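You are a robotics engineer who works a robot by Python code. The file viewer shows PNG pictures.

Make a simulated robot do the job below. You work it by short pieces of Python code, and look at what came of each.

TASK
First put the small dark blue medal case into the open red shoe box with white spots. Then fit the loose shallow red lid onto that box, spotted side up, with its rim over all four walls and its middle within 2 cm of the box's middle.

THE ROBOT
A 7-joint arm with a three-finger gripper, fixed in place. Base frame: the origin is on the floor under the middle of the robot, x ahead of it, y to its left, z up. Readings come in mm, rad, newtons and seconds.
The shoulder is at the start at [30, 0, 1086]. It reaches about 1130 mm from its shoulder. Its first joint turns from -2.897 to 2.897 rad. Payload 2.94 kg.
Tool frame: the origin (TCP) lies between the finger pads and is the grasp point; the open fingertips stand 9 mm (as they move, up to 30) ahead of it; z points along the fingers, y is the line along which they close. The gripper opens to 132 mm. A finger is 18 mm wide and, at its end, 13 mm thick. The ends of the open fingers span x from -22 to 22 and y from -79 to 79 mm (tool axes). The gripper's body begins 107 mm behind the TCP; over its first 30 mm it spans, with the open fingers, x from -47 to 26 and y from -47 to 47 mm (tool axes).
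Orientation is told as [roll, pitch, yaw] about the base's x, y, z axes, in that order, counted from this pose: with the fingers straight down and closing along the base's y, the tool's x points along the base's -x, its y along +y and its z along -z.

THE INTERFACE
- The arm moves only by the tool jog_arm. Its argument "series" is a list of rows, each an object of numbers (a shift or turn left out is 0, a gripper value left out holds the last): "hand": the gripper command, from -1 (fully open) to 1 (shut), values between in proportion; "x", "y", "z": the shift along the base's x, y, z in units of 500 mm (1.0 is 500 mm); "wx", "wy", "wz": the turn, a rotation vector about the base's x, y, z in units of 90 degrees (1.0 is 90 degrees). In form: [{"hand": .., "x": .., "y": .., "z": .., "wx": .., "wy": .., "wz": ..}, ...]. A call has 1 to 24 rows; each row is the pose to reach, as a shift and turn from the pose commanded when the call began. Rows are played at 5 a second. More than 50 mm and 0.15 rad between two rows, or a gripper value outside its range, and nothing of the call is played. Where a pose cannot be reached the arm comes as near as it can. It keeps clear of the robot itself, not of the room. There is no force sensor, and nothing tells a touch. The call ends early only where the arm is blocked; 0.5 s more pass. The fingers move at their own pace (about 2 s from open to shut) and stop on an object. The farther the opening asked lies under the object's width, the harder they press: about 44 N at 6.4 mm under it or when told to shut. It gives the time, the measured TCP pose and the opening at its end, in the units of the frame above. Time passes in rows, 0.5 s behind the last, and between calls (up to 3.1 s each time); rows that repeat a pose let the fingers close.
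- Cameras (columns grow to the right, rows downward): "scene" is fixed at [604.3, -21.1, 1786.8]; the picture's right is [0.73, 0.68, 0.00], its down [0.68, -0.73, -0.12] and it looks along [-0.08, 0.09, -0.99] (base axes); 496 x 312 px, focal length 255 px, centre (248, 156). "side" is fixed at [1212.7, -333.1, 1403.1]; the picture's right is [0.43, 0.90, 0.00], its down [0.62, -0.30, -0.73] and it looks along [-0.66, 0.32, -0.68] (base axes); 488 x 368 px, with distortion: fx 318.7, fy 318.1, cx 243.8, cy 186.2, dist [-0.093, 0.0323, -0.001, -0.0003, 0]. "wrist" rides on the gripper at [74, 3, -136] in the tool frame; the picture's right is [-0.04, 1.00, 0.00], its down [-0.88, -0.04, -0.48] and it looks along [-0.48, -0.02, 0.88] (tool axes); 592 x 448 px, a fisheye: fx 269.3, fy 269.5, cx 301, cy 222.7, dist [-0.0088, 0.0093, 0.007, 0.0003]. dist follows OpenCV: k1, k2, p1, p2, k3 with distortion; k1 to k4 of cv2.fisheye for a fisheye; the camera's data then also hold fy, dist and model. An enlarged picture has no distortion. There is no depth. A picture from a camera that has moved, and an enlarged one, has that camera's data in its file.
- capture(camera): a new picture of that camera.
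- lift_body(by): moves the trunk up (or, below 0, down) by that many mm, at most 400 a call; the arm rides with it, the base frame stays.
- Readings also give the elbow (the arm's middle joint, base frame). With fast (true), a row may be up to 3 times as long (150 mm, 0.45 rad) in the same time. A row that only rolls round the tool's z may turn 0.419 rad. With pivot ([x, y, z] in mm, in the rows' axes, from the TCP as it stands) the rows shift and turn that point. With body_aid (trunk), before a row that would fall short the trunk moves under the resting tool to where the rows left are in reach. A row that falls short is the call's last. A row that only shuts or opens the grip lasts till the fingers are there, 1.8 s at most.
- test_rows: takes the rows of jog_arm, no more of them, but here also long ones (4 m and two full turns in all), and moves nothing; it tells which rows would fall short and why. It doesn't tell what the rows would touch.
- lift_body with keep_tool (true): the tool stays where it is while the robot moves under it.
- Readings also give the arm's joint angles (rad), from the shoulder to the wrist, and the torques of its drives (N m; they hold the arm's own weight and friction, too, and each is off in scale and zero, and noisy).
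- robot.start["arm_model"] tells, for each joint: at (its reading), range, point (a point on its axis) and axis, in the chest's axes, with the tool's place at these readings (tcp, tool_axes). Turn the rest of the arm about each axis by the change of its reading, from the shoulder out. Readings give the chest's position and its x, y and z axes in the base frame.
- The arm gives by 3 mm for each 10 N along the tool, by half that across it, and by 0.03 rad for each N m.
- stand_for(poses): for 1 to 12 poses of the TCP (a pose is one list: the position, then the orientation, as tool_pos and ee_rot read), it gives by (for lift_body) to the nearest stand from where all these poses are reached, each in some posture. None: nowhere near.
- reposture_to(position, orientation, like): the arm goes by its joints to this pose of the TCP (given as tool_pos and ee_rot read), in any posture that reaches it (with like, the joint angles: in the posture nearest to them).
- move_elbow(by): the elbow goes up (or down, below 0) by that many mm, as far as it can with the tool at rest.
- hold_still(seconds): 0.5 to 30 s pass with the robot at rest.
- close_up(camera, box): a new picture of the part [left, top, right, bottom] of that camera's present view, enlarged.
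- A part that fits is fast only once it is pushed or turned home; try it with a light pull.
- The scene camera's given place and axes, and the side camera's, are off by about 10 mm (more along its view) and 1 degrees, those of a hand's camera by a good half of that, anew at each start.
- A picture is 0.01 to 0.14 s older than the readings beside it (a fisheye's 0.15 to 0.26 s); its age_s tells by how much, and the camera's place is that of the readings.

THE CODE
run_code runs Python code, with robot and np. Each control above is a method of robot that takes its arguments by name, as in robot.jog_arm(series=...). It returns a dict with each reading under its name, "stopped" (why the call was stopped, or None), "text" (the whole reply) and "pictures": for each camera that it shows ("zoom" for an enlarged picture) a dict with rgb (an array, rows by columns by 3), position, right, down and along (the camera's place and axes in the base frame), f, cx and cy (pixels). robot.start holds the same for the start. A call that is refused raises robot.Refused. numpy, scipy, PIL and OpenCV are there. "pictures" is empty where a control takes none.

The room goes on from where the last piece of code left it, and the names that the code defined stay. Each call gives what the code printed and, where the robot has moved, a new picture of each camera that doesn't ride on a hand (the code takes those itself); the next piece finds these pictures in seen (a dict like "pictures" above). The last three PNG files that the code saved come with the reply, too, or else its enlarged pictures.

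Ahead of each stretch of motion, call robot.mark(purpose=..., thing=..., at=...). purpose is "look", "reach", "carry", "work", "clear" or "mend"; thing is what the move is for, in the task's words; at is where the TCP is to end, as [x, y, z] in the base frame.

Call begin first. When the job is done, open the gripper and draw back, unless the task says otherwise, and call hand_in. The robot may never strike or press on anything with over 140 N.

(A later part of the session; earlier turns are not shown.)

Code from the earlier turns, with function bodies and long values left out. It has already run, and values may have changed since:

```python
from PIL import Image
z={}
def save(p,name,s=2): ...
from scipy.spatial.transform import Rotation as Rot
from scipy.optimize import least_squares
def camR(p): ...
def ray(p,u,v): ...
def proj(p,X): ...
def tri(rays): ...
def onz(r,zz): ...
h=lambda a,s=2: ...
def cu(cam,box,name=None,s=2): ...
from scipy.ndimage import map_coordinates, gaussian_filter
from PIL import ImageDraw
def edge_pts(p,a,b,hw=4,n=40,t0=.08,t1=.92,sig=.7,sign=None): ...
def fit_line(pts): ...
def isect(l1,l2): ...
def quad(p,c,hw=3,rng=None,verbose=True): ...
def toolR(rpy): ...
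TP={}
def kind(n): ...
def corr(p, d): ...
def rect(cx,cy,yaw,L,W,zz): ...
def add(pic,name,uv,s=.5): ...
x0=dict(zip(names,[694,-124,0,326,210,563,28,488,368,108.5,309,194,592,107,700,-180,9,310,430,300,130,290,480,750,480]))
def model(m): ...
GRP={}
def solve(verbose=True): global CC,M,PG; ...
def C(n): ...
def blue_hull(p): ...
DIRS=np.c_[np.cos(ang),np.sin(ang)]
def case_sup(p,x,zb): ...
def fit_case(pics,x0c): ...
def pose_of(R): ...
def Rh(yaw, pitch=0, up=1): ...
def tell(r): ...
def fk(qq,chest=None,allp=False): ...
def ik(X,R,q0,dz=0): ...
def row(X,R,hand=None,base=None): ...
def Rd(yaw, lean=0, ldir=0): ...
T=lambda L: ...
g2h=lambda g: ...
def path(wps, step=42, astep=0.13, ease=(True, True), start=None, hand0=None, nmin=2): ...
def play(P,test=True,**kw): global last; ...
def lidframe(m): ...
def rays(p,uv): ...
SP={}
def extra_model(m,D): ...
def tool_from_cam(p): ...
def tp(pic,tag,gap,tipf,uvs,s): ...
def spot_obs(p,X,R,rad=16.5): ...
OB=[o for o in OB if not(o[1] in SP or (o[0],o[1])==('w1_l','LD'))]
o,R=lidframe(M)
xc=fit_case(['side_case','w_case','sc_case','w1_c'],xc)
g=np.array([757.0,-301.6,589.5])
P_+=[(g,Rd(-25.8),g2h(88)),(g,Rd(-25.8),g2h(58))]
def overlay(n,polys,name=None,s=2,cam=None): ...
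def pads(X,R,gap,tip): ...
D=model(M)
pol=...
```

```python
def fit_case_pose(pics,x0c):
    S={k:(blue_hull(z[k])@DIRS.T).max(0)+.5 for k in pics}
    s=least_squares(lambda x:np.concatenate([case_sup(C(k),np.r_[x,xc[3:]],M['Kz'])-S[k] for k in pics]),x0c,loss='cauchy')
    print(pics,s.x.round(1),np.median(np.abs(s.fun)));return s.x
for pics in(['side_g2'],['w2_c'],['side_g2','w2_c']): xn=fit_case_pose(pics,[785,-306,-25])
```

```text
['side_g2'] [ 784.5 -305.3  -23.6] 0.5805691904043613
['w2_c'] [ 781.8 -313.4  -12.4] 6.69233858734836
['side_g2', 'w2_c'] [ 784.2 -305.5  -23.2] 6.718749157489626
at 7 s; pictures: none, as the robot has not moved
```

```python
robot.mark(purpose='mend',thing='small dark blue medal case',at=[784,-305,642])
R1=Rd(-23.6)
P_=[(np.array([757,-301.6,603.]),Rd(-25.8),g2h(58)),(np.array([757.5,-301.7,620.]),Rd(-25.8),g2h(58)),(np.array([763,-302.5,633.]),Rd(-25.3),g2h(70)),
    (np.array([774,-304,639.]),Rd(-24.4),g2h(90)),(np.array([782,-305,640.]),Rd(-23.8),g2h(104)),(np.array([785,-305.3,640.]),R1,g2h(104))]
r=play(P_)
z['w3']=robot.capture(camera='wrist')['pictures']['wrist']
cu('wrist',[190,110,420,300],'w3_c');cu('side',[140,250,225,330],'side_g3');GRP['w3_c']='g3'
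TP['w3_c']=tool_from_cam(z['w3_c']);print(TP['w3_c'][0],np.degrees(pose_of(TP['w3_c'][1])))
for pics in(['side_g3'],['w3_c']): xn=fit_case_pose(pics,[785,-306,-23])
```

```text
6 rows; t 9.0 pos [783.6, -304.2, 642.3] err [-1.4  1.1  2.3] [0.02 0.18 0.11] gap 104.1 
 q [0.384, 1.323, 0.188, 0.651, 0.002, 0.974, 0.026] tau [0.33, -44.95, -27.36, -13.07, -0.15, -0.02, 0.16] chest [7.1, -2.6, 1084.4]
[ 784.34179077 -305.50935322  641.56476378] [ -0.03129966   0.15721787 -23.62189742]
['side_g3'] [ 782.  -305.1  -23.8] 0.2752685328512001
['w3_c'] [ 783.5 -304.4  -23.8] 1.340465851416667
at 9 s; pictures: scene, side, w3_c.png, side_g3.png
```

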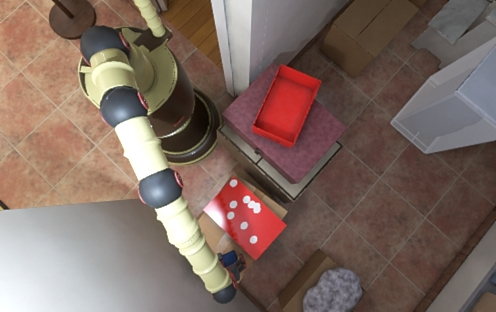

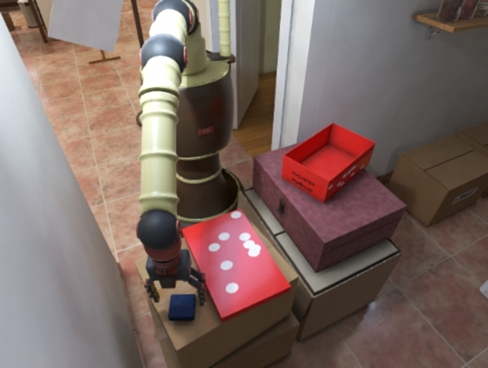

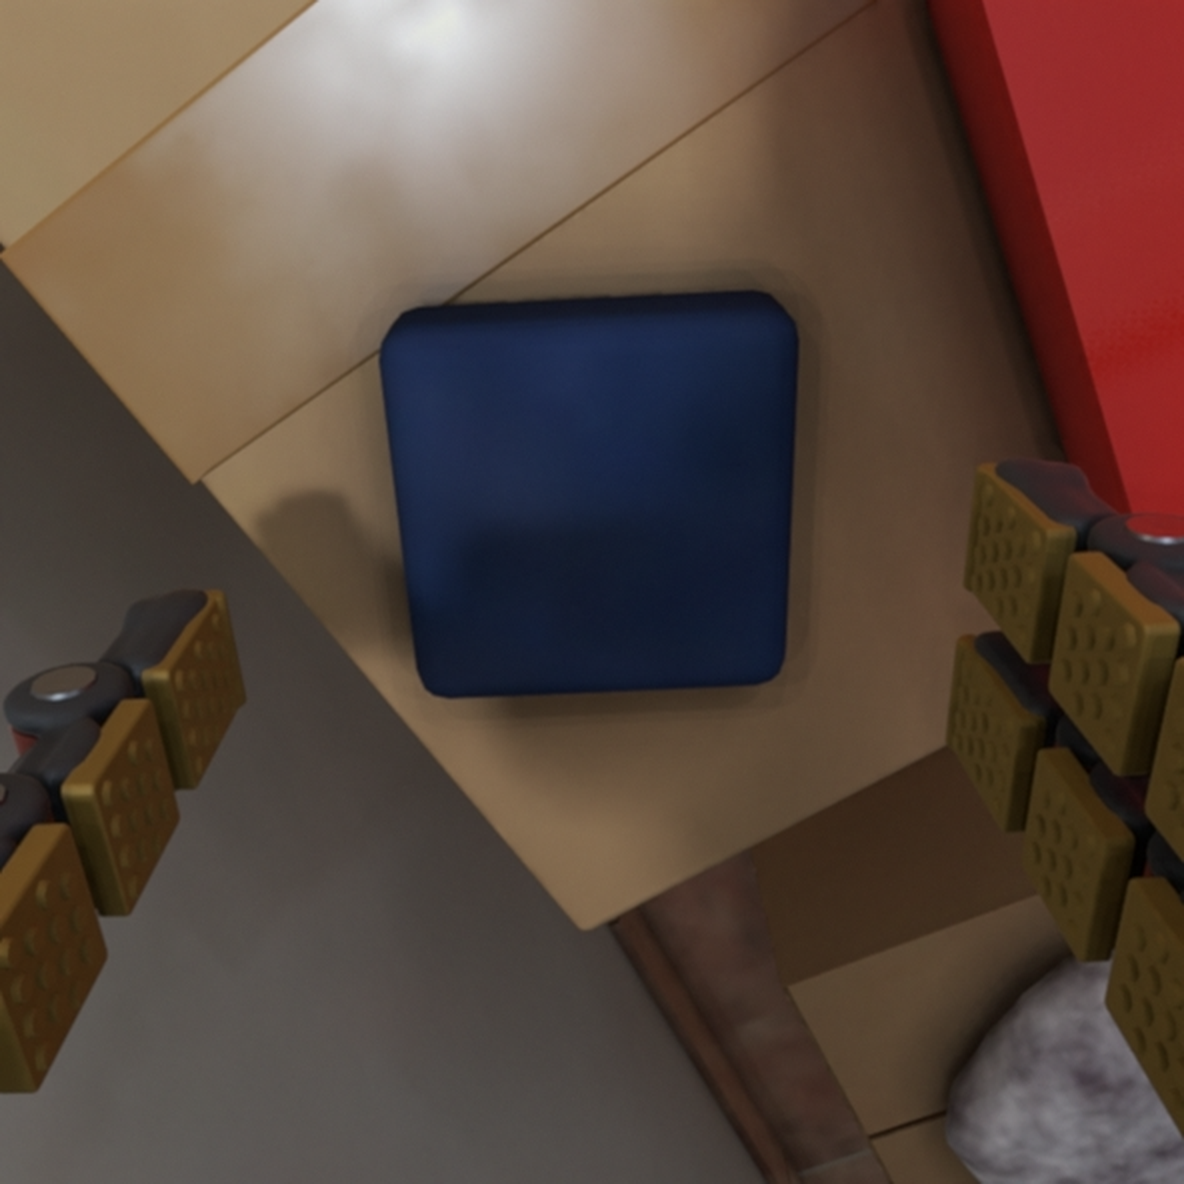

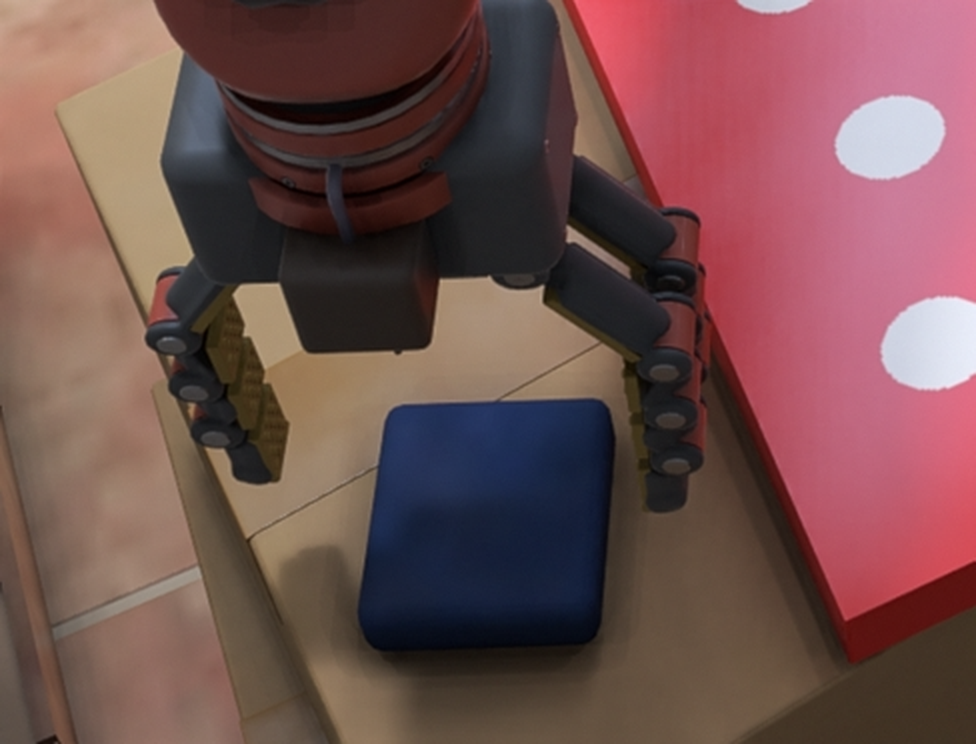

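```python
robot.mark(purpose='reach',thing='small dark blue medal case',at=[783,-305,592])
g=np.array([784,-305.0,590.]);R1=Rd(-23.8)
r=play(path([(g,R1,g2h(104))],step=22))
cu('side',[140,250,225,330],'side_g4',1)
if r and abs(r['tool_pos'][2]-592)<4:
    r=play([(g,R1,g2h(58))],test=False)
z['w4']=robot.capture(camera='wrist')['pictures']['wrist']
cu('wrist',[210,130,400,300],'w4_c');cu('side',[140,250,225,330],'side_g5');GRP['w4_c']='g4'
TP['w4_c']=tool_from_cam(z['w4_c']);print(TP['w4_c'][0],np.degrees(pose_of(TP['w4_c'][1])))
```

```text
5 rows; t 10.4 pos [782.6, -304.3, 591.7] err [-1.4  0.7  1.7] [-0.03  0.08  0.31] gap 104.1 
 q [0.384, 1.436, 0.166, 0.574, 0.002, 0.96, 0.026] tau [0.79, -44.96, -27.13, -12.97, -0.02, 0.03, 0.07] chest [7.1, -2.6, 1084.4]
1 rows; t 12.0 pos [785.2, -304.2, 591.5] err [1.2 0.8 1.5] [0.11 0.26 0.31] gap 69.6 
 q [0.386, 1.447, 0.157, 0.564, 0.003, 0.972, 0.024] tau [1.0, -44.37, -27.28, -13.09, -0.17, 0.0, 0.08] chest [7.0, -2.5, 1084.4]
[ 784.11287817 -306.32279961  592.81017389] [  0.11647337   0.34392405 -23.55318054]
at 12 s; pictures: scene, side, side_g4.png, w4_c.png, side_g5.png
```

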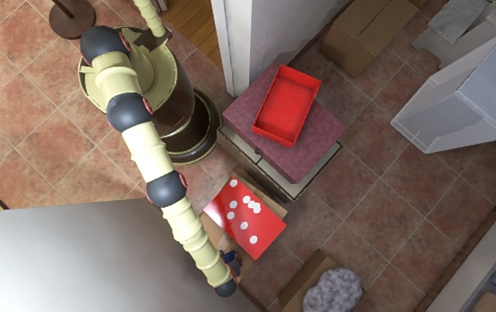

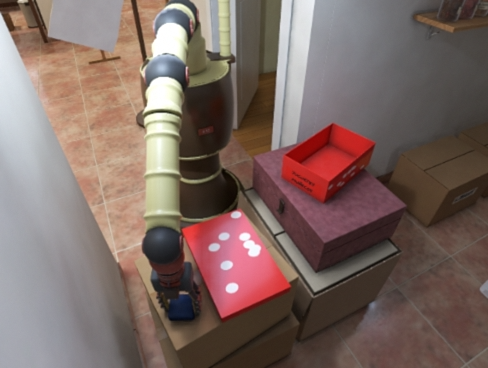

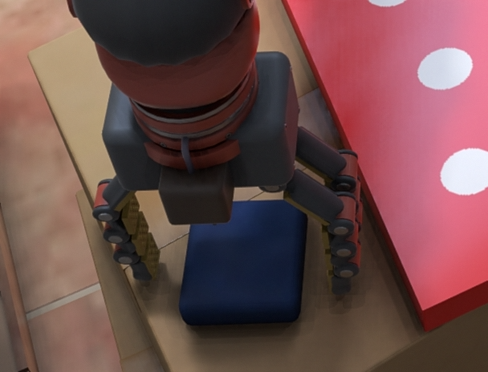

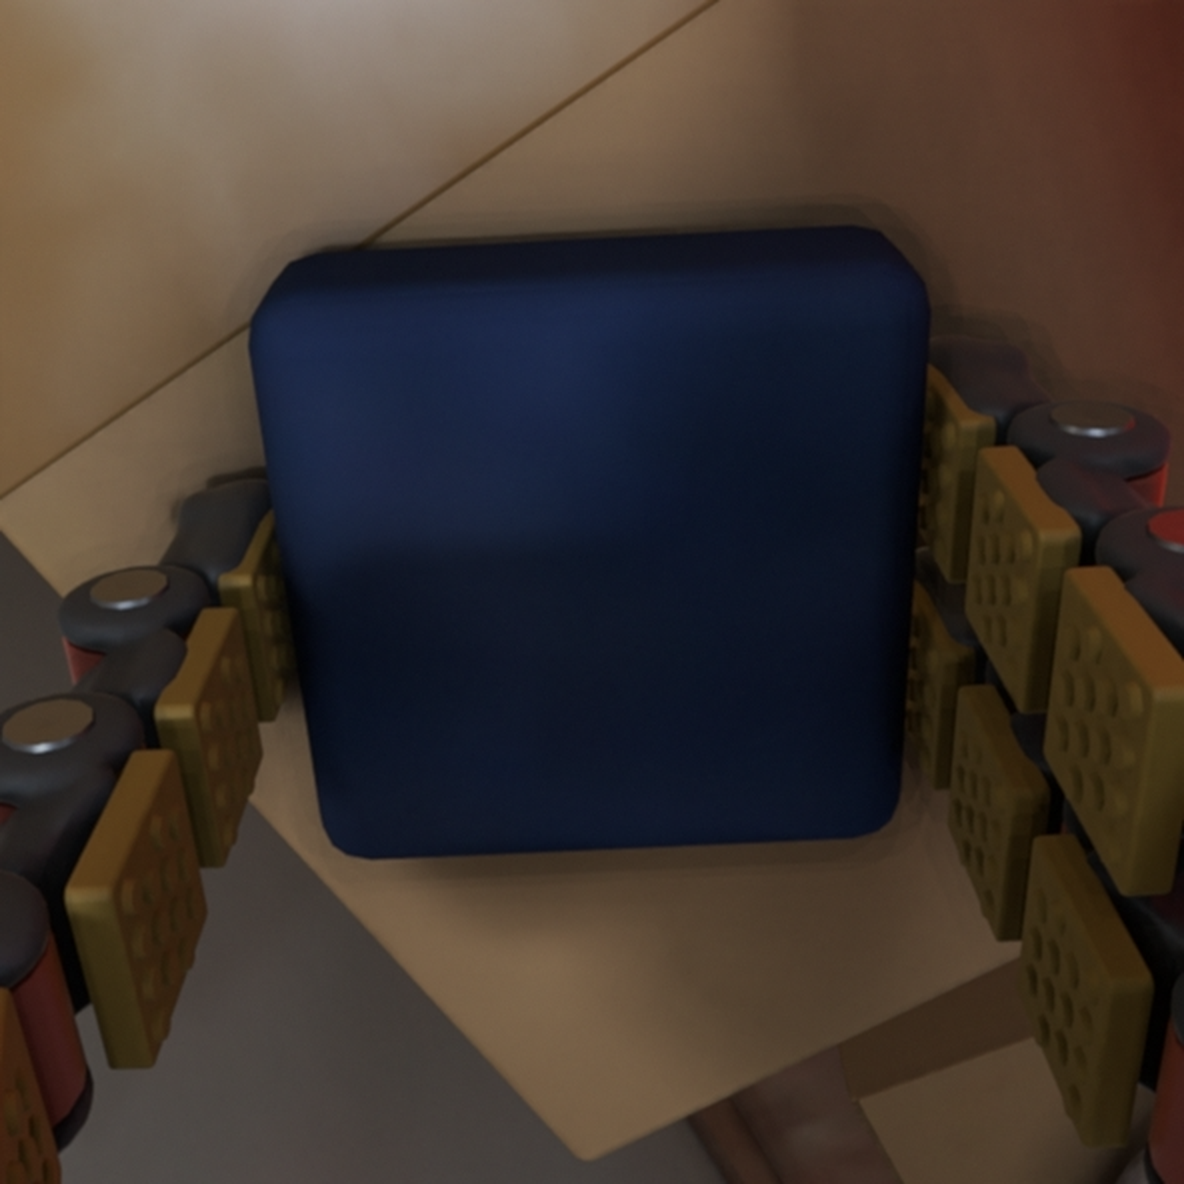

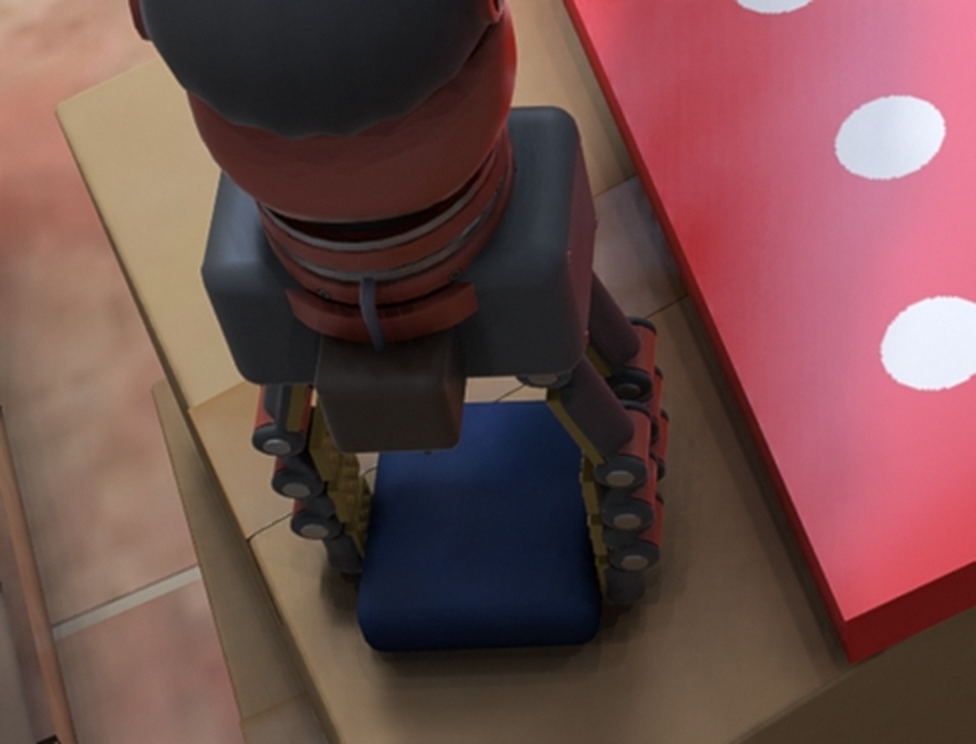

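```python
robot.mark(purpose='carry',thing='small dark blue medal case',at=[496,368,618])
Rb=Rd(18.7)
r=play(path([([775,-295,660],Rd(-23)),([690,-80,770],Rd(-10)),([540,260,790],Rd(13)),([497,366,750],Rb)]))
z['w5']=robot.capture(camera='wrist')['pictures']['wrist'];save(z['w5'],'w5');GRP['w5']='g5'
cu('wrist',[90,20,520,330],'w5_c');GRP['w5_c']='g5'
```

```text
23 rows; t 17.8 pos [495.1, 366.5, 751.7] err [-1.9  0.5  1.7] [-0.09  0.09 -0.08] gap 69.6 
 q [-0.667, 0.513, 0.574, 1.475, 0.0, 0.572, 0.342] tau [0.6, -31.85, -23.56, -10.01, -0.14, -0.01, 0.13] chest [5.0, 4.2, 1085.6]
at 18 s; pictures: scene, side, w5.png, w5_c.png
```

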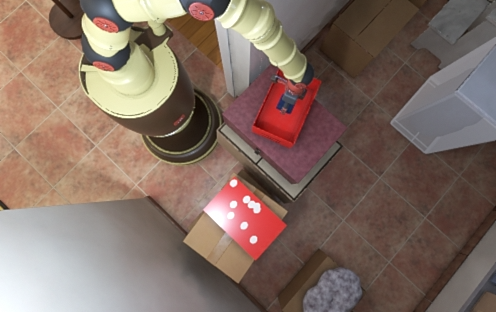

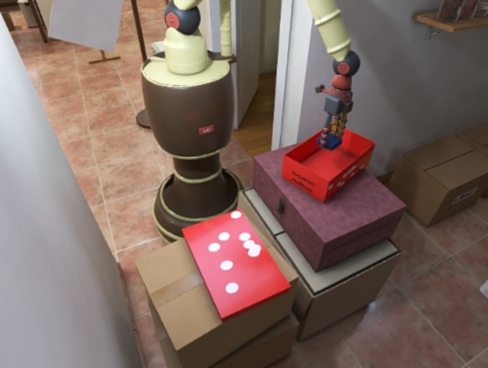

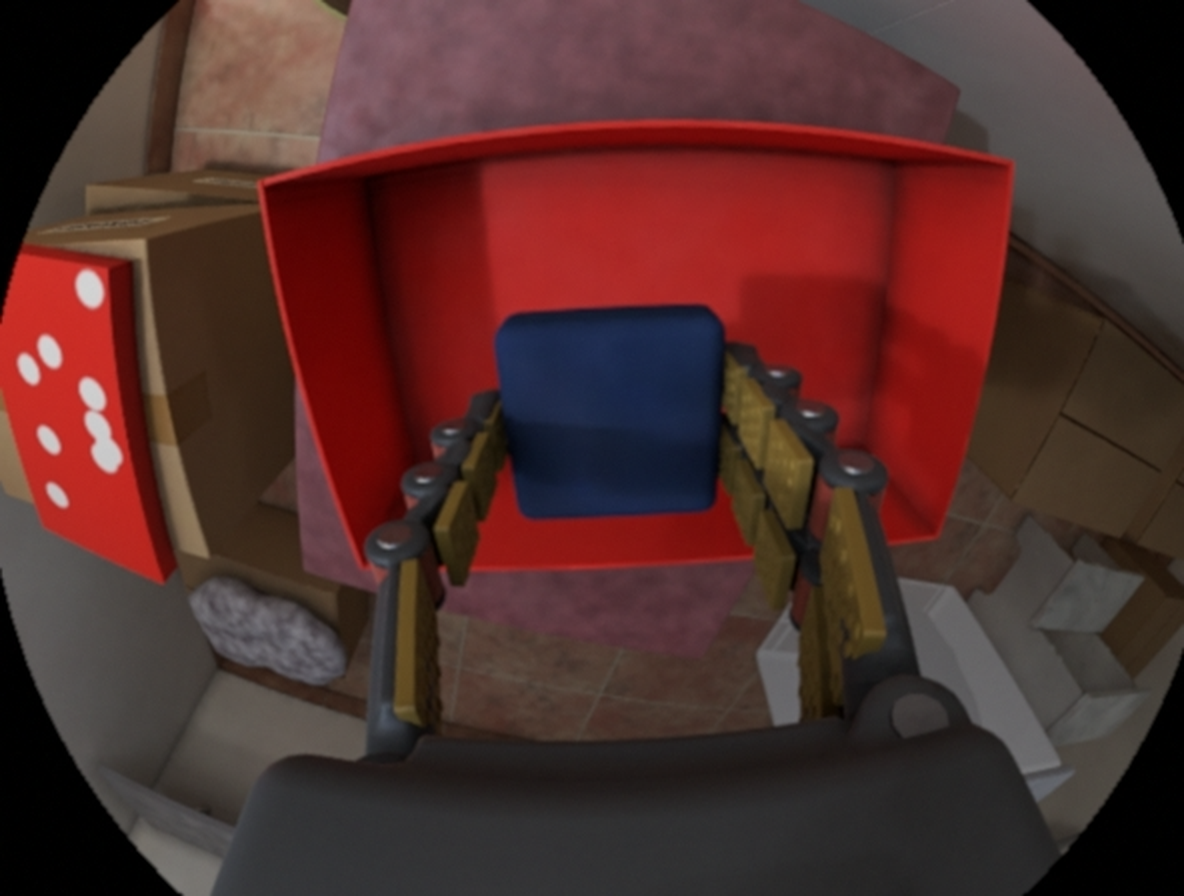

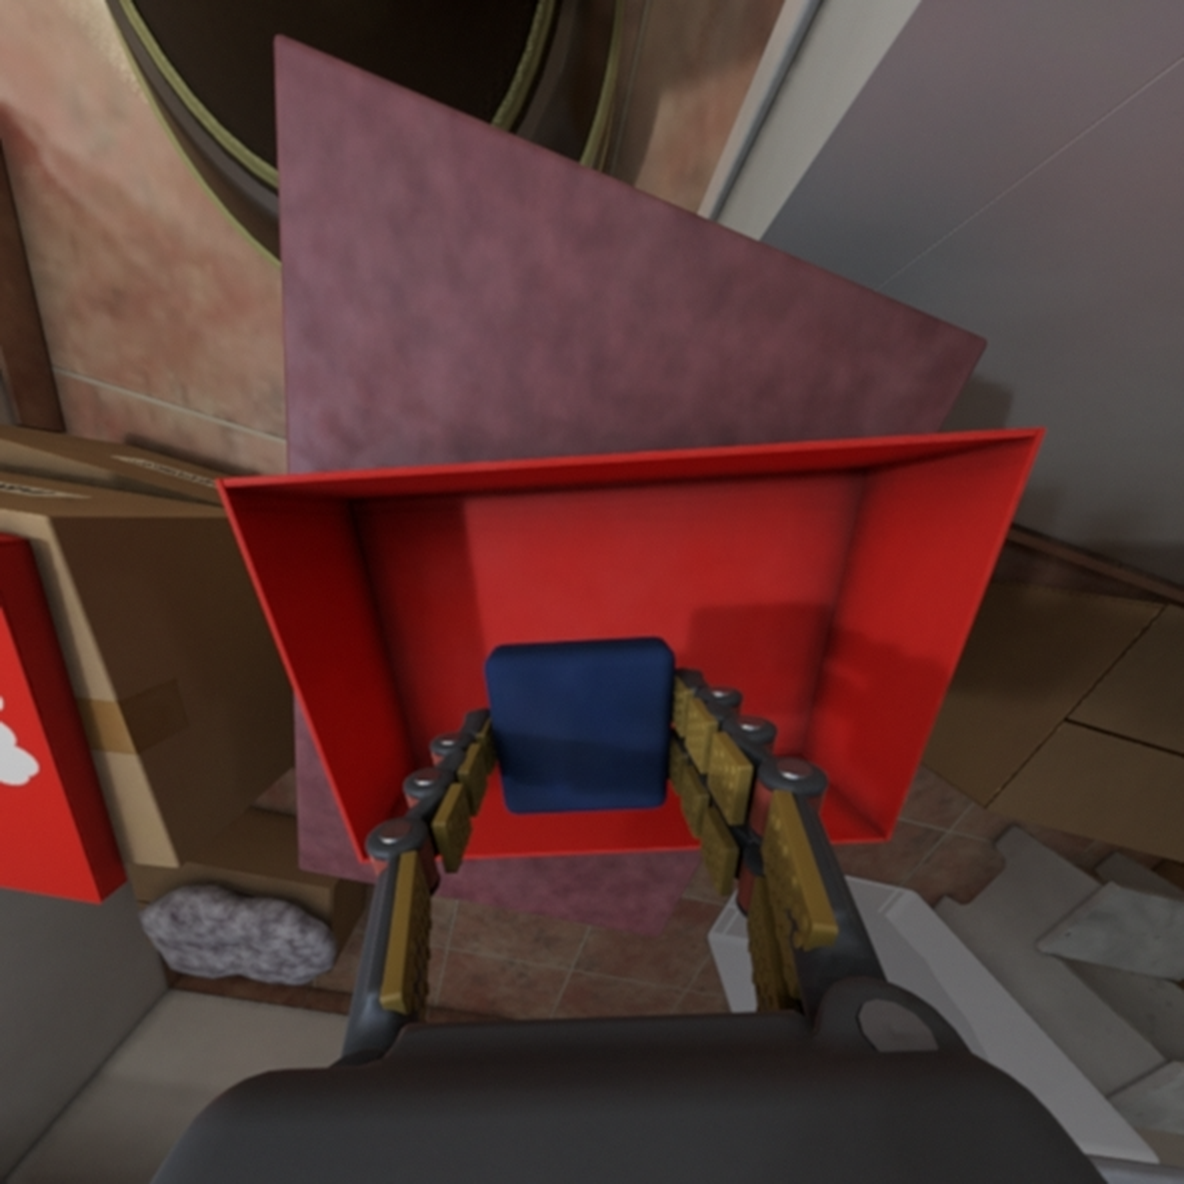

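```python
TP['w5_c']=tool_from_cam(z['w5_c']);print(TP['w5_c'][0],np.degrees(pose_of(TP['w5_c'][1])))
qq=quad(z['w5_c'],[h(a) for a in[(217,480),(1046,428),(890,840),(362,862)]],hw=2,rng={2:(.02,.85),3:(.05,.9)})
print(np.round(qq,1)*2)
for n,a in zip(['B1','B2','B3','B4'],[(217,480),(1046,428),(890,840),(362,862)]): add('w5_c',n,h(a),.5)
add('w5_c','C1',h((275,34)),1);add('w5_c','C2',h((988,340)),1);add('w5_c','C3',h((660,937)),1)
add('w5_c','LC',h((101,902)),.6);add('w5_c','lC',h((124,878)),.8);add('w5_c','K3',h((179,866)),1);add('w5_c','K2',h((49,517)),1);add('w5_c','lB',h((27,538)),.8)
solve()
cu('wrist',[110,70,200,150],'w5_B1');cu('wrist',[450,50,530,130],'w5_B2');cu('wrist',[20,100,130,300],'w5_l')
for k in['w5_B1','w5_B2','w5_l']: GRP[k]='g5'
def boxpol(m=None):
    D=model(m or M);return [([D[k] for k in['B1','B2','B3','B4']],'cyan'),([D[k] for k in['LA','LB','LC','LD']],'cyan'),([D[k] for k in['lA','lB','lC','lD']],'yellow'),([D[k] for k in['K1','K2','K3','K4']],'lime')]
for k in['w5_B1','w5_B2','w5_l']: overlay(k,boxpol())
```

```text
[495.57627196 365.98989247 753.24409775] [-0.04018655  0.09246533 18.4673605 ]
[(0.07, 40), (0.09, 40), (0.05, 26), (0.72, 38)]
[[ 209.6  478.4]
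 [1046.8  425.4]
 [ 887.6  841.2]
 [ 366.   862.6]]
cost 58.090319873264136 250
{'Lx': (699.1, 0.5), 'Ly': (-117.5, 0.4), 'Lyaw': (-0.0, 0.1), 'LL': (329.3, 0.5), 'LW': (209.4, 0.4), 'Kz': (557.9, 1.2), 'Lh': (31.3, 0.5), 'Bx': (491.8, 0.8), 'By': (385.4, 0.8), 'Byaw': (108.6, 0.1), 'BL': (318.0, 0.6), 'BW': (198.9, 0.4), 'Cz': (579.3, 1.1), 'Bh': (109.3, 0.6), 'Kx': (698.9, 0.6), 'Ky': (-177.4, 0.4), 'Kyaw': (7.1, 0.1), 'KL': (316.9, 0.8), 'KW': (396.5, 0.8), 'C1x': (282.7, 0.9), 'C1y': (168.8, 1.1), 'C2x': (282.6, 1.2), 'C2y': (533.4, 1.5), 'C3x': (775.8, 1.8), 'C3y': (534.5, 1.7), 'S1u': (-145.2, 0.3), 'S1v': (79.3, 0.3), 'S2u': (96.6, 0.3), 'S2v': (-45.0, 0.2), 'S3u': (22.5, 0.2), 'S3v': (-28.8, 0.2), 'S4u': (-49.0, 0.2), 'S4v': (65.3, 0.2), 'S5u': (-78.6, 0.2), 'S5v': (7.0, 0.2), 'S6u': (-53.2, 0.2), 'S6v': (-37.1, 0.2), 'tip96': (23.5, 1.1), 'pw': (8.7, 0.2)}
{'scene': [0.84, 0.55, 0.04, 7.91, 9.79, -0.89], 'side': [0.02, 0.24, 0.12, 3.66, 4.46, 8.79], 'wrist': [-0.27, -0.09, 0.53, -4.81, -0.35, -2.02]}
{'g0': [-0.03, -0.04, 0.08, 0.09, 0.34, -0.59], 'g1': [0.03, 0.06, 0.01, 0.02, -0.17, 0.26], 'g5': [-0.02, -0.03, -0.06, -0.19, -0.17, 0.25]}
   side_lid LD [-0.1 -1.6]
   side_lid lD [-1.3  1.4]
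   sc_box2 b4 [-2.1 -0.3]
   w5_c lC [2.7 0.7]
   w5_c lB [ 2.3 -0.4]
at 18 s; pictures: w5_B1_o.png, w5_B2_o.png, w5_l_o.png
```

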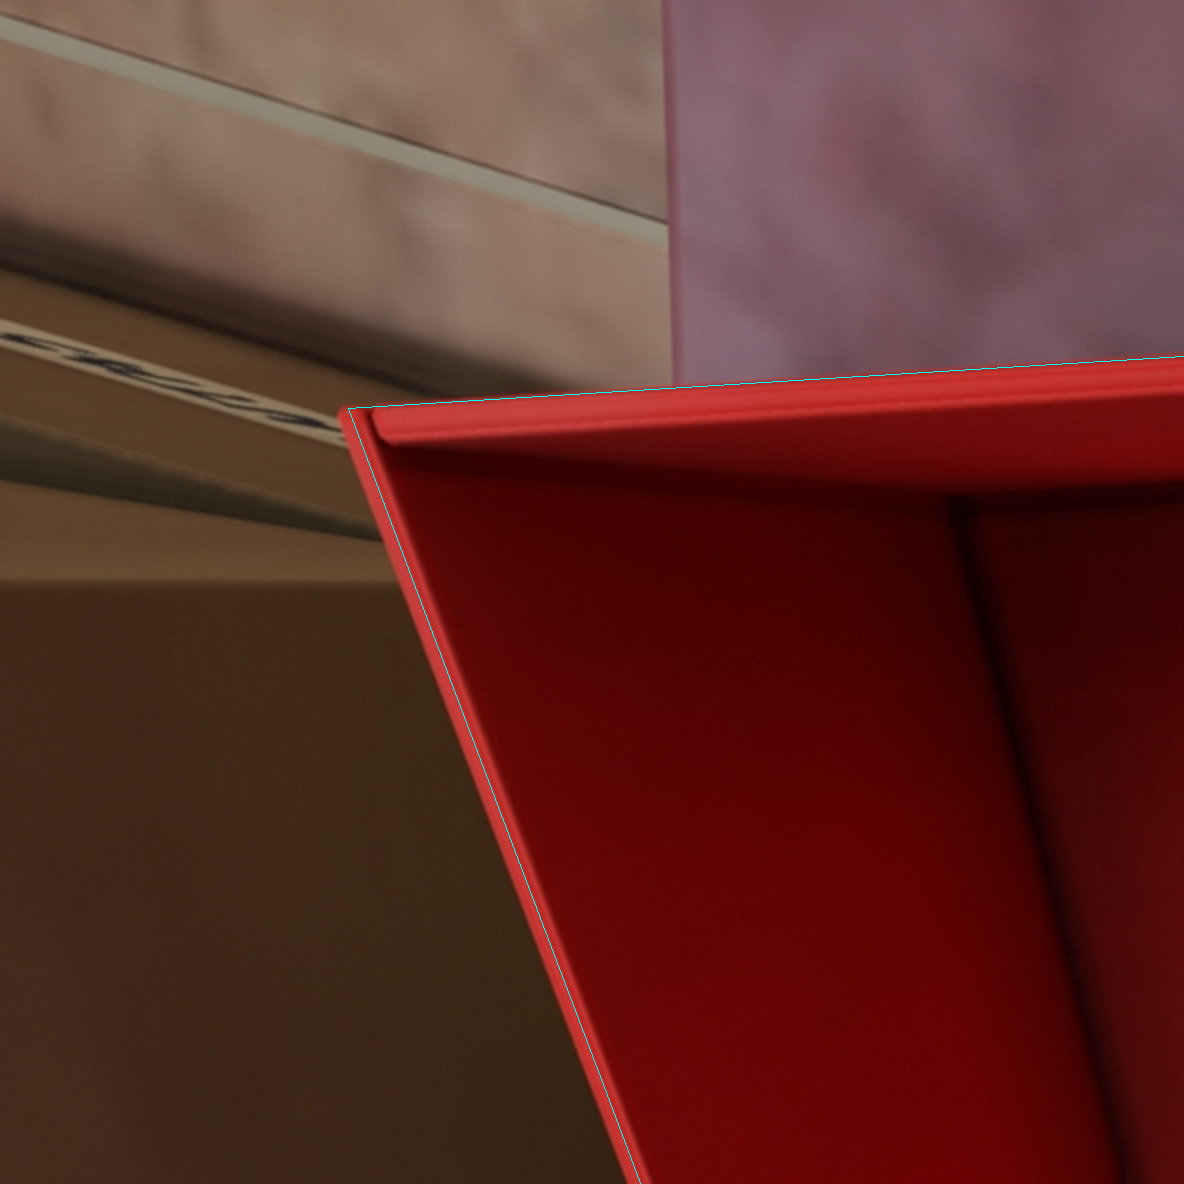

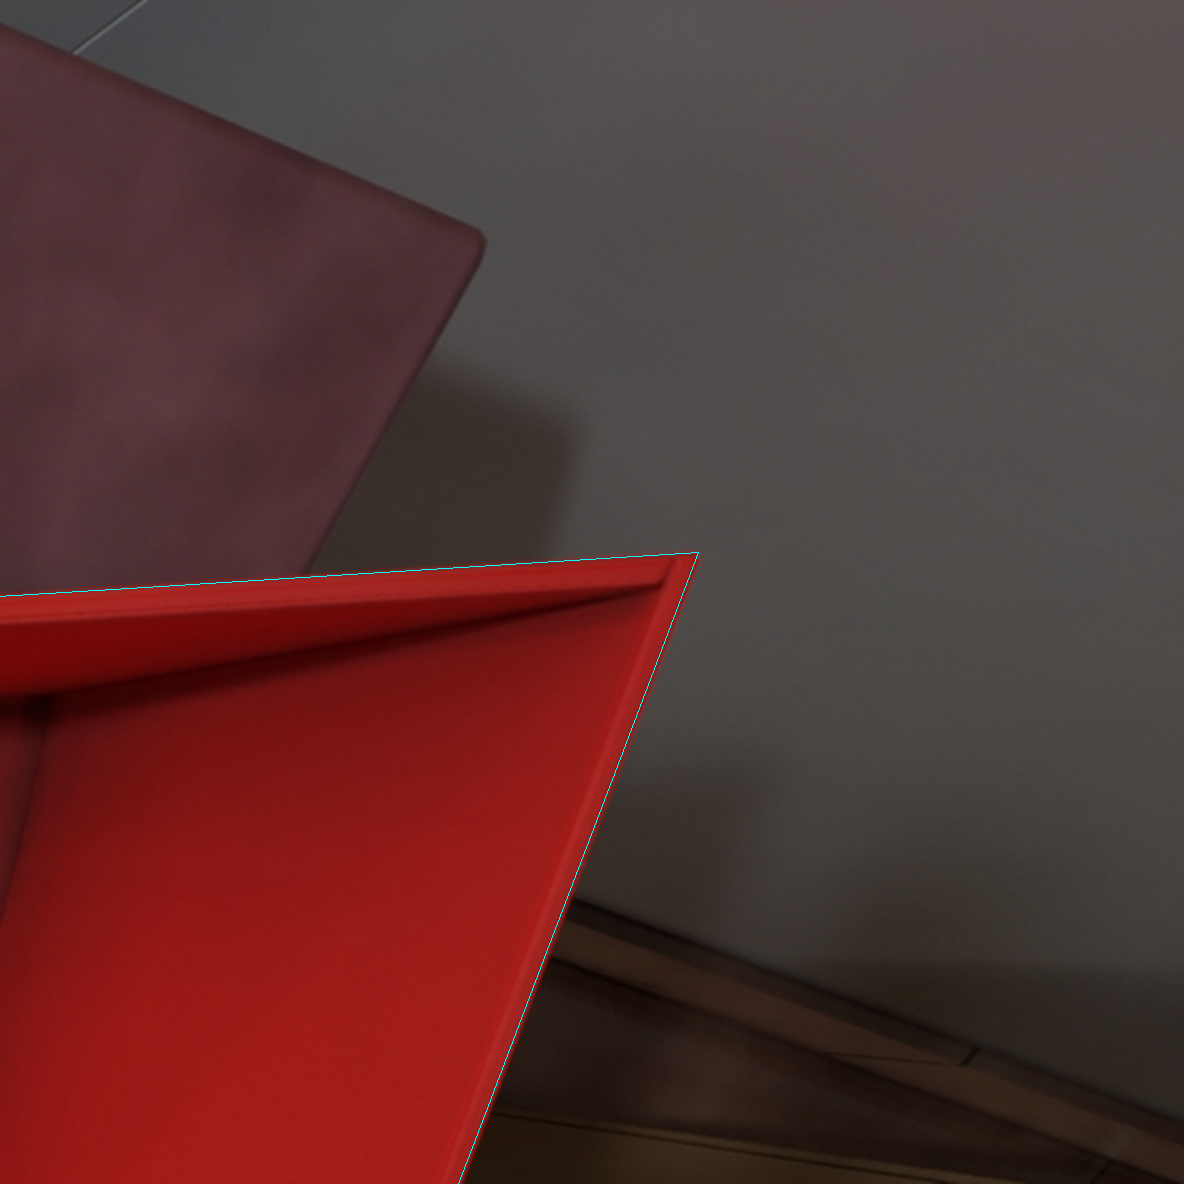

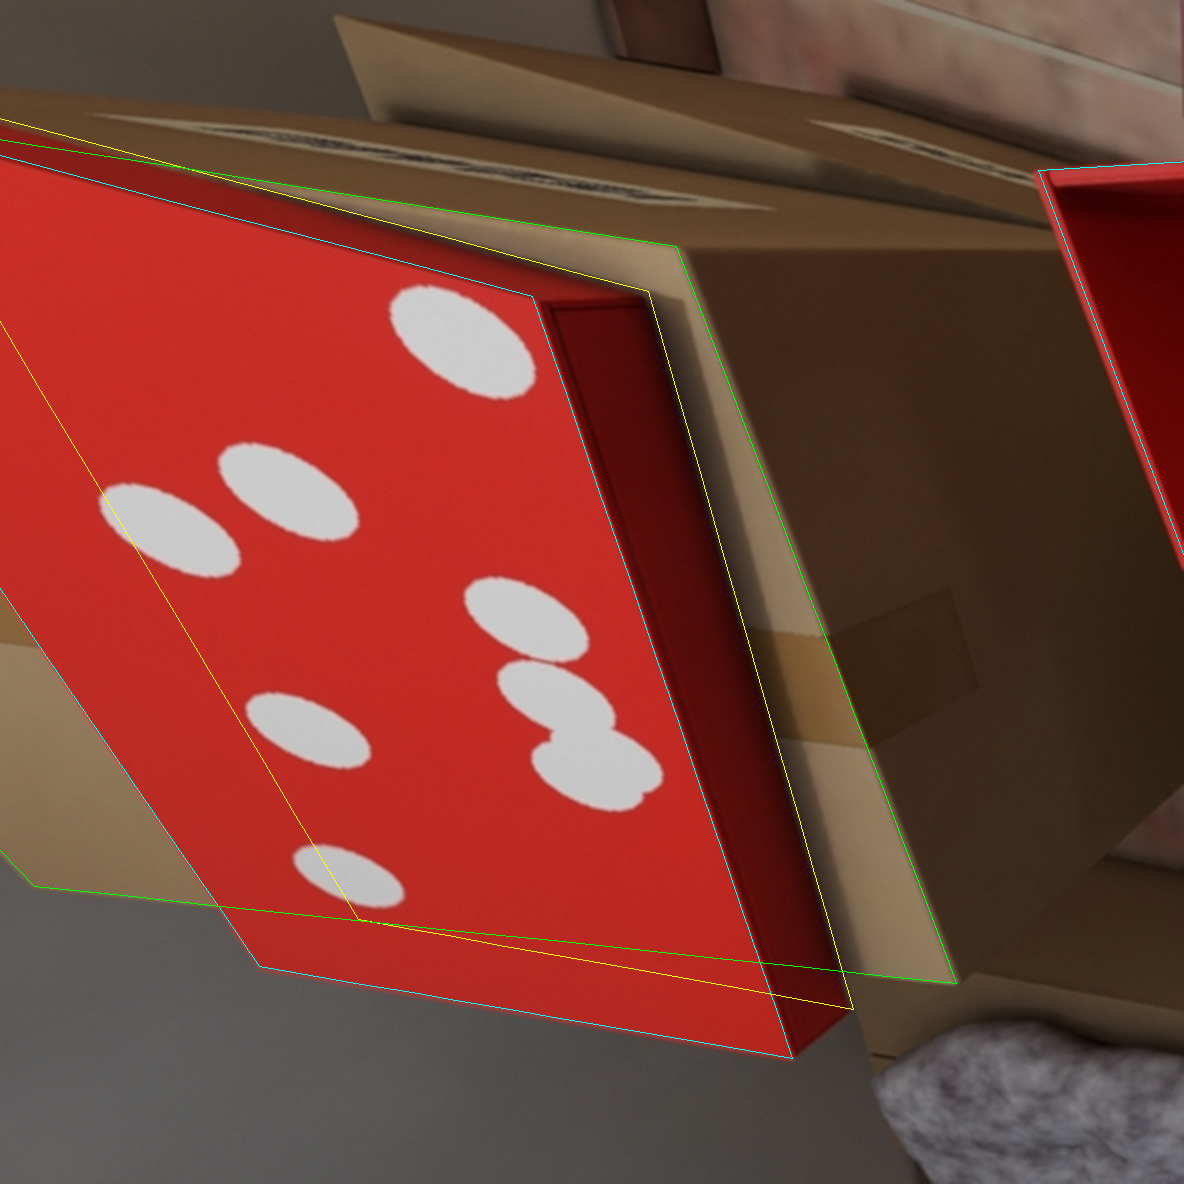

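```python
g=np.array([497,368,615.5])
r=play(path([(g,Rb)],step=36))
print(r['joint torques'])
if abs(r['tool_pos'][2]-617)<5 and r['finger_gap']>66:
    robot.mark(purpose='clear',thing='small dark blue medal case',at=[496,368,617])
    r=play([(g,Rb,g2h(92))],test=False)
z['w6']=robot.capture(camera='wrist')['pictures']['wrist'];save(z['w6'],'w6');GRP['w6']='g6'
```

```text
7 rows; t 19.6 pos [496.1, 369.4, 617.2] err [-0.9  1.4  1.7] [-0.09  0.09 -0.08] gap 69.6 
 q [-0.668, 0.757, 0.628, 1.332, 0.0, 0.421, 0.346] tau [0.4, -34.36, -22.71, -8.46, -0.1, 0.13, 0.09] chest [5.3, 4.6, 1085.6]
[0.4, -34.36, -22.71, -8.46, -0.1, 0.13, 0.09]
1 rows; t 20.6 pos [496.2, 369.5, 617.5] err [-0.8  1.5  2. ] [-0.13  0.2  -0.08] gap 91.7 
 q [-0.668, 0.757, 0.627, 1.33, -0.002, 0.424, 0.346] tau [0.55, -33.15, -22.23, -8.56, -0.13, 0.09, 0.11] chest [5.2, 4.5, 1085.6]
at 21 s; pictures: scene, side, w6.png
```

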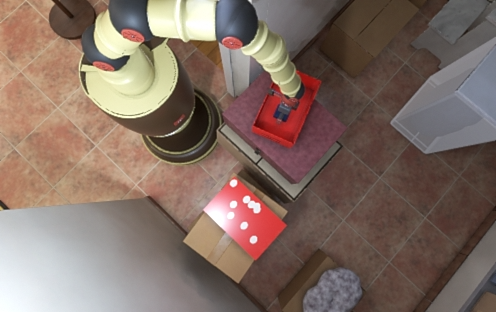

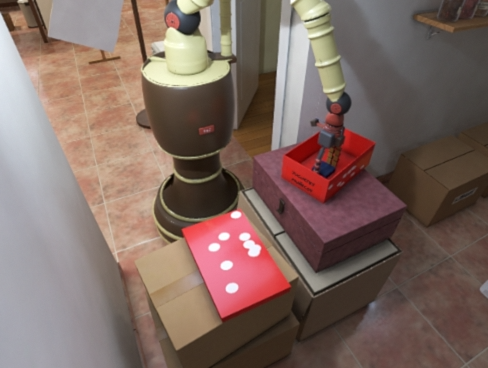

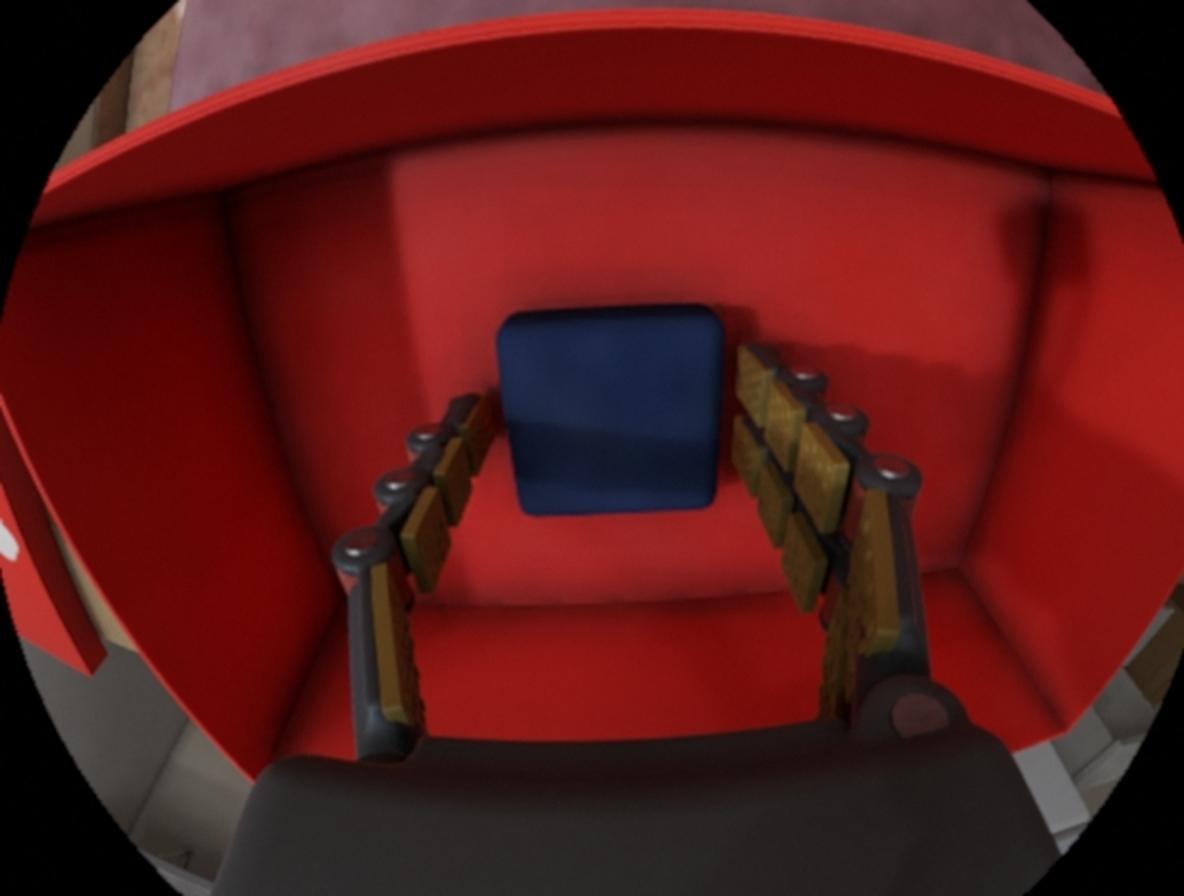

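```python
cu('wrist',[200,10,400,120],'w6_wall',1);GRP['w6_wall']='g6'
pc=C('w6_wall');print(pc['position'])
Rp=Rd(-7.3,15,-7.3)
push0=np.array([892,-117.5,593.5]);push1=np.array([850,-117.5,593.5])
A1=path([([498,366,700],Rb),([540,300,775],Rd(15)),([760,0,760],Rd(0,8,0)),([885,-112,660],Rp)])
W2=[([885,-112,660],Rp),(push0,Rp),(push1,Rp)]
Rg=Rh(0,0)
SW=[([856,-117.5,640],Rp),([720,-125,730],Rot.from_rotvec(Rot.from_matrix(Rg@Rp.T).as_rotvec()*.3).as_matrix()@Rp),([520,-125,720],Rot.from_rotvec(Rot.from_matrix(Rg@Rp.T).as_rotvec()*.72).as_matrix()@Rp),([448,-118,625],Rg),([448,-117.5,572],Rg)]
T([A1[i] for i in(3,6,10,14,18)]+W2+SW+[([484,-117.5,572],Rg),([484,-117.5,760],Rg),([550,0,780],Rh(55)),([552,205,760],Rh(108.6)),([552,205,675],Rh(108.6))])
qq=np.array(last['joint angles'])
for X,R in W2+SW+[([484,-117.5,572],Rg),([484,-117.5,760],Rg),([550,0,780],Rh(55)),([552,205,760],Rh(108.6)),([552,205,675],Rh(108.6))]:
    qq,e=ik(np.array(X),R,qq);pts=fk(qq,allp=True)[2];print(np.round(X),qq.round(2),round(e,1),'elbow',pts[3].round(),'wrist',pts[5].round())
```

```text
[424.92715949 343.53390175 756.01651565]
every row is in reach
[ 885 -112  660] [ 0.13  1.24  0.25  0.72  0.    0.66 -0.  ] 0.0 elbow [ 464.  -57. 1134.] wrist [ 816. -103.  919.]
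[ 892. -118.  594.] [ 0.14  1.44  0.18  0.58  0.    0.68 -0.01] 0.0 elbow [ 469.  -61. 1063.] wrist [ 823. -109.  852.]
[ 850. -118.  594.] [ 0.14  1.26  0.31  0.78  0.01  0.53 -0.02] 0.0 elbow [ 462.  -63. 1114.] wrist [ 781. -109.  852.]
[ 856. -118.  640.] [ 0.14  1.18  0.31  0.82  0.01  0.56 -0.02] 0.0 elbow [ 459.  -62. 1148.] wrist [ 787. -109.  899.]
[ 720 -125  730] [ 0.31  0.19  1.59  0.61  1.09  0.41 -0.8 ] 0.0 elbow [ 270.  -79. 1218.] wrist [ 566. -175.  944.]
[ 520 -125  720] [ 0.63  0.13  1.66  1.31  2.29  1.2  -1.85] 0.0 elbow [ 223. -141. 1220.] wrist [ 273. -177.  809.]
[ 448 -118  625] [ 0.66  0.84  1.66  0.93  2.46  1.8  -1.75] 0.0 elbow [ 241. -166. 1033.] wrist [ 180. -118.  625.]
[ 448. -118.  572.] [ 0.66  1.06  1.58  0.78  2.46  1.79 -1.75] 0.0 elbow [ 240. -164.  980.] wrist [ 180. -117.  572.]
[ 484. -118.  572.] [ 0.56  1.06  1.55  0.77  2.57  1.77 -1.7 ] 0.0 elbow [ 262. -146.  983.] wrist [ 216. -117.  572.]
[ 484. -118.  760.] [ 0.56  0.43  1.52  1.45  2.57  1.79 -1.71] 0.0 elbow [ 271. -152. 1170.] wrist [ 216. -117.  760.]
[550   0 780] [ 0.54  0.56  1.26  1.18  1.64  1.56 -1.43] 0.0 elbow [ 310. -168. 1182.] wrist [ 396. -220.  780.]
[552 205 760] [ 0.08  0.96  0.91  0.79  1.21  1.75 -1.13] 0.0 elbow [ 413.  -31. 1109.] wrist [637. -49. 760.]
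[552 205 675] [ 0.08  1.21  0.83  0.65  1.2   1.74 -1.15] 0.0 elbow [ 419.  -32. 1027.] wrist [637. -49. 675.]
at 21 s; pictures: scene, side, w6_wall.png
```

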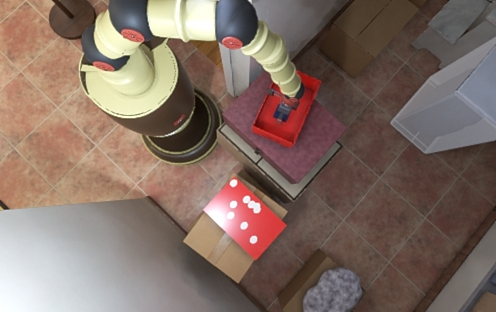

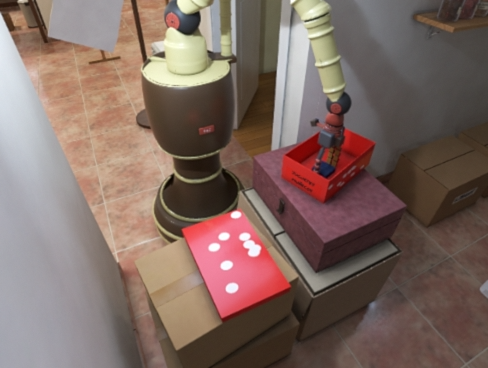

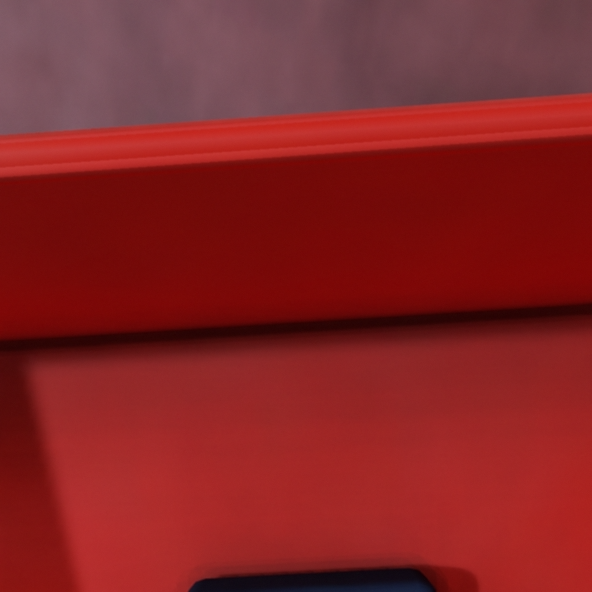

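```python
cu('side',[120,40,270,200],'side_trunk');cu('scene',[65,20,225,170],'sc_trunk')
def circ(r,zz,c=(0,0)): return [[c[0]+r*np.cos(a),c[1]+r*np.sin(a),zz] for a in np.radians(np.arange(0,360,15))]
pol=[(circ(150,900),'cyan'),(circ(180,750),'yellow'),(circ(150,600),'lime')]
overlay('side_trunk',pol);overlay('sc_trunk',pol)
for xx in(430,410,390,370):
    print(xx);T([A1[i] for i in(3,6,10,14,18)]+W2+SW+[([xx,-117.5,572],Rg)])
```

```text
430
every row is in reach
410
every row is in reach
390
would fall short: row 14 (row 14: the arm would meet the robot's body; short by 29.0 mm and 0.0 rad; the last pose is in reach with the trunk moved by 50.0 mm; with body_aid the robot looks for a place from which the rows are in reach)
370
would fall short: row 14 (row 14: the arm would meet the robot's body; short by 36.0 mm and 0.0 rad; the last pose is in reach with the trunk moved by 100.0 mm; with body_aid the robot looks for a place from which the rows are in reach)
at 21 s; pictures: scene, side, sc_trunk.png, side_trunk_o.png, sc_trunk_o.png
```

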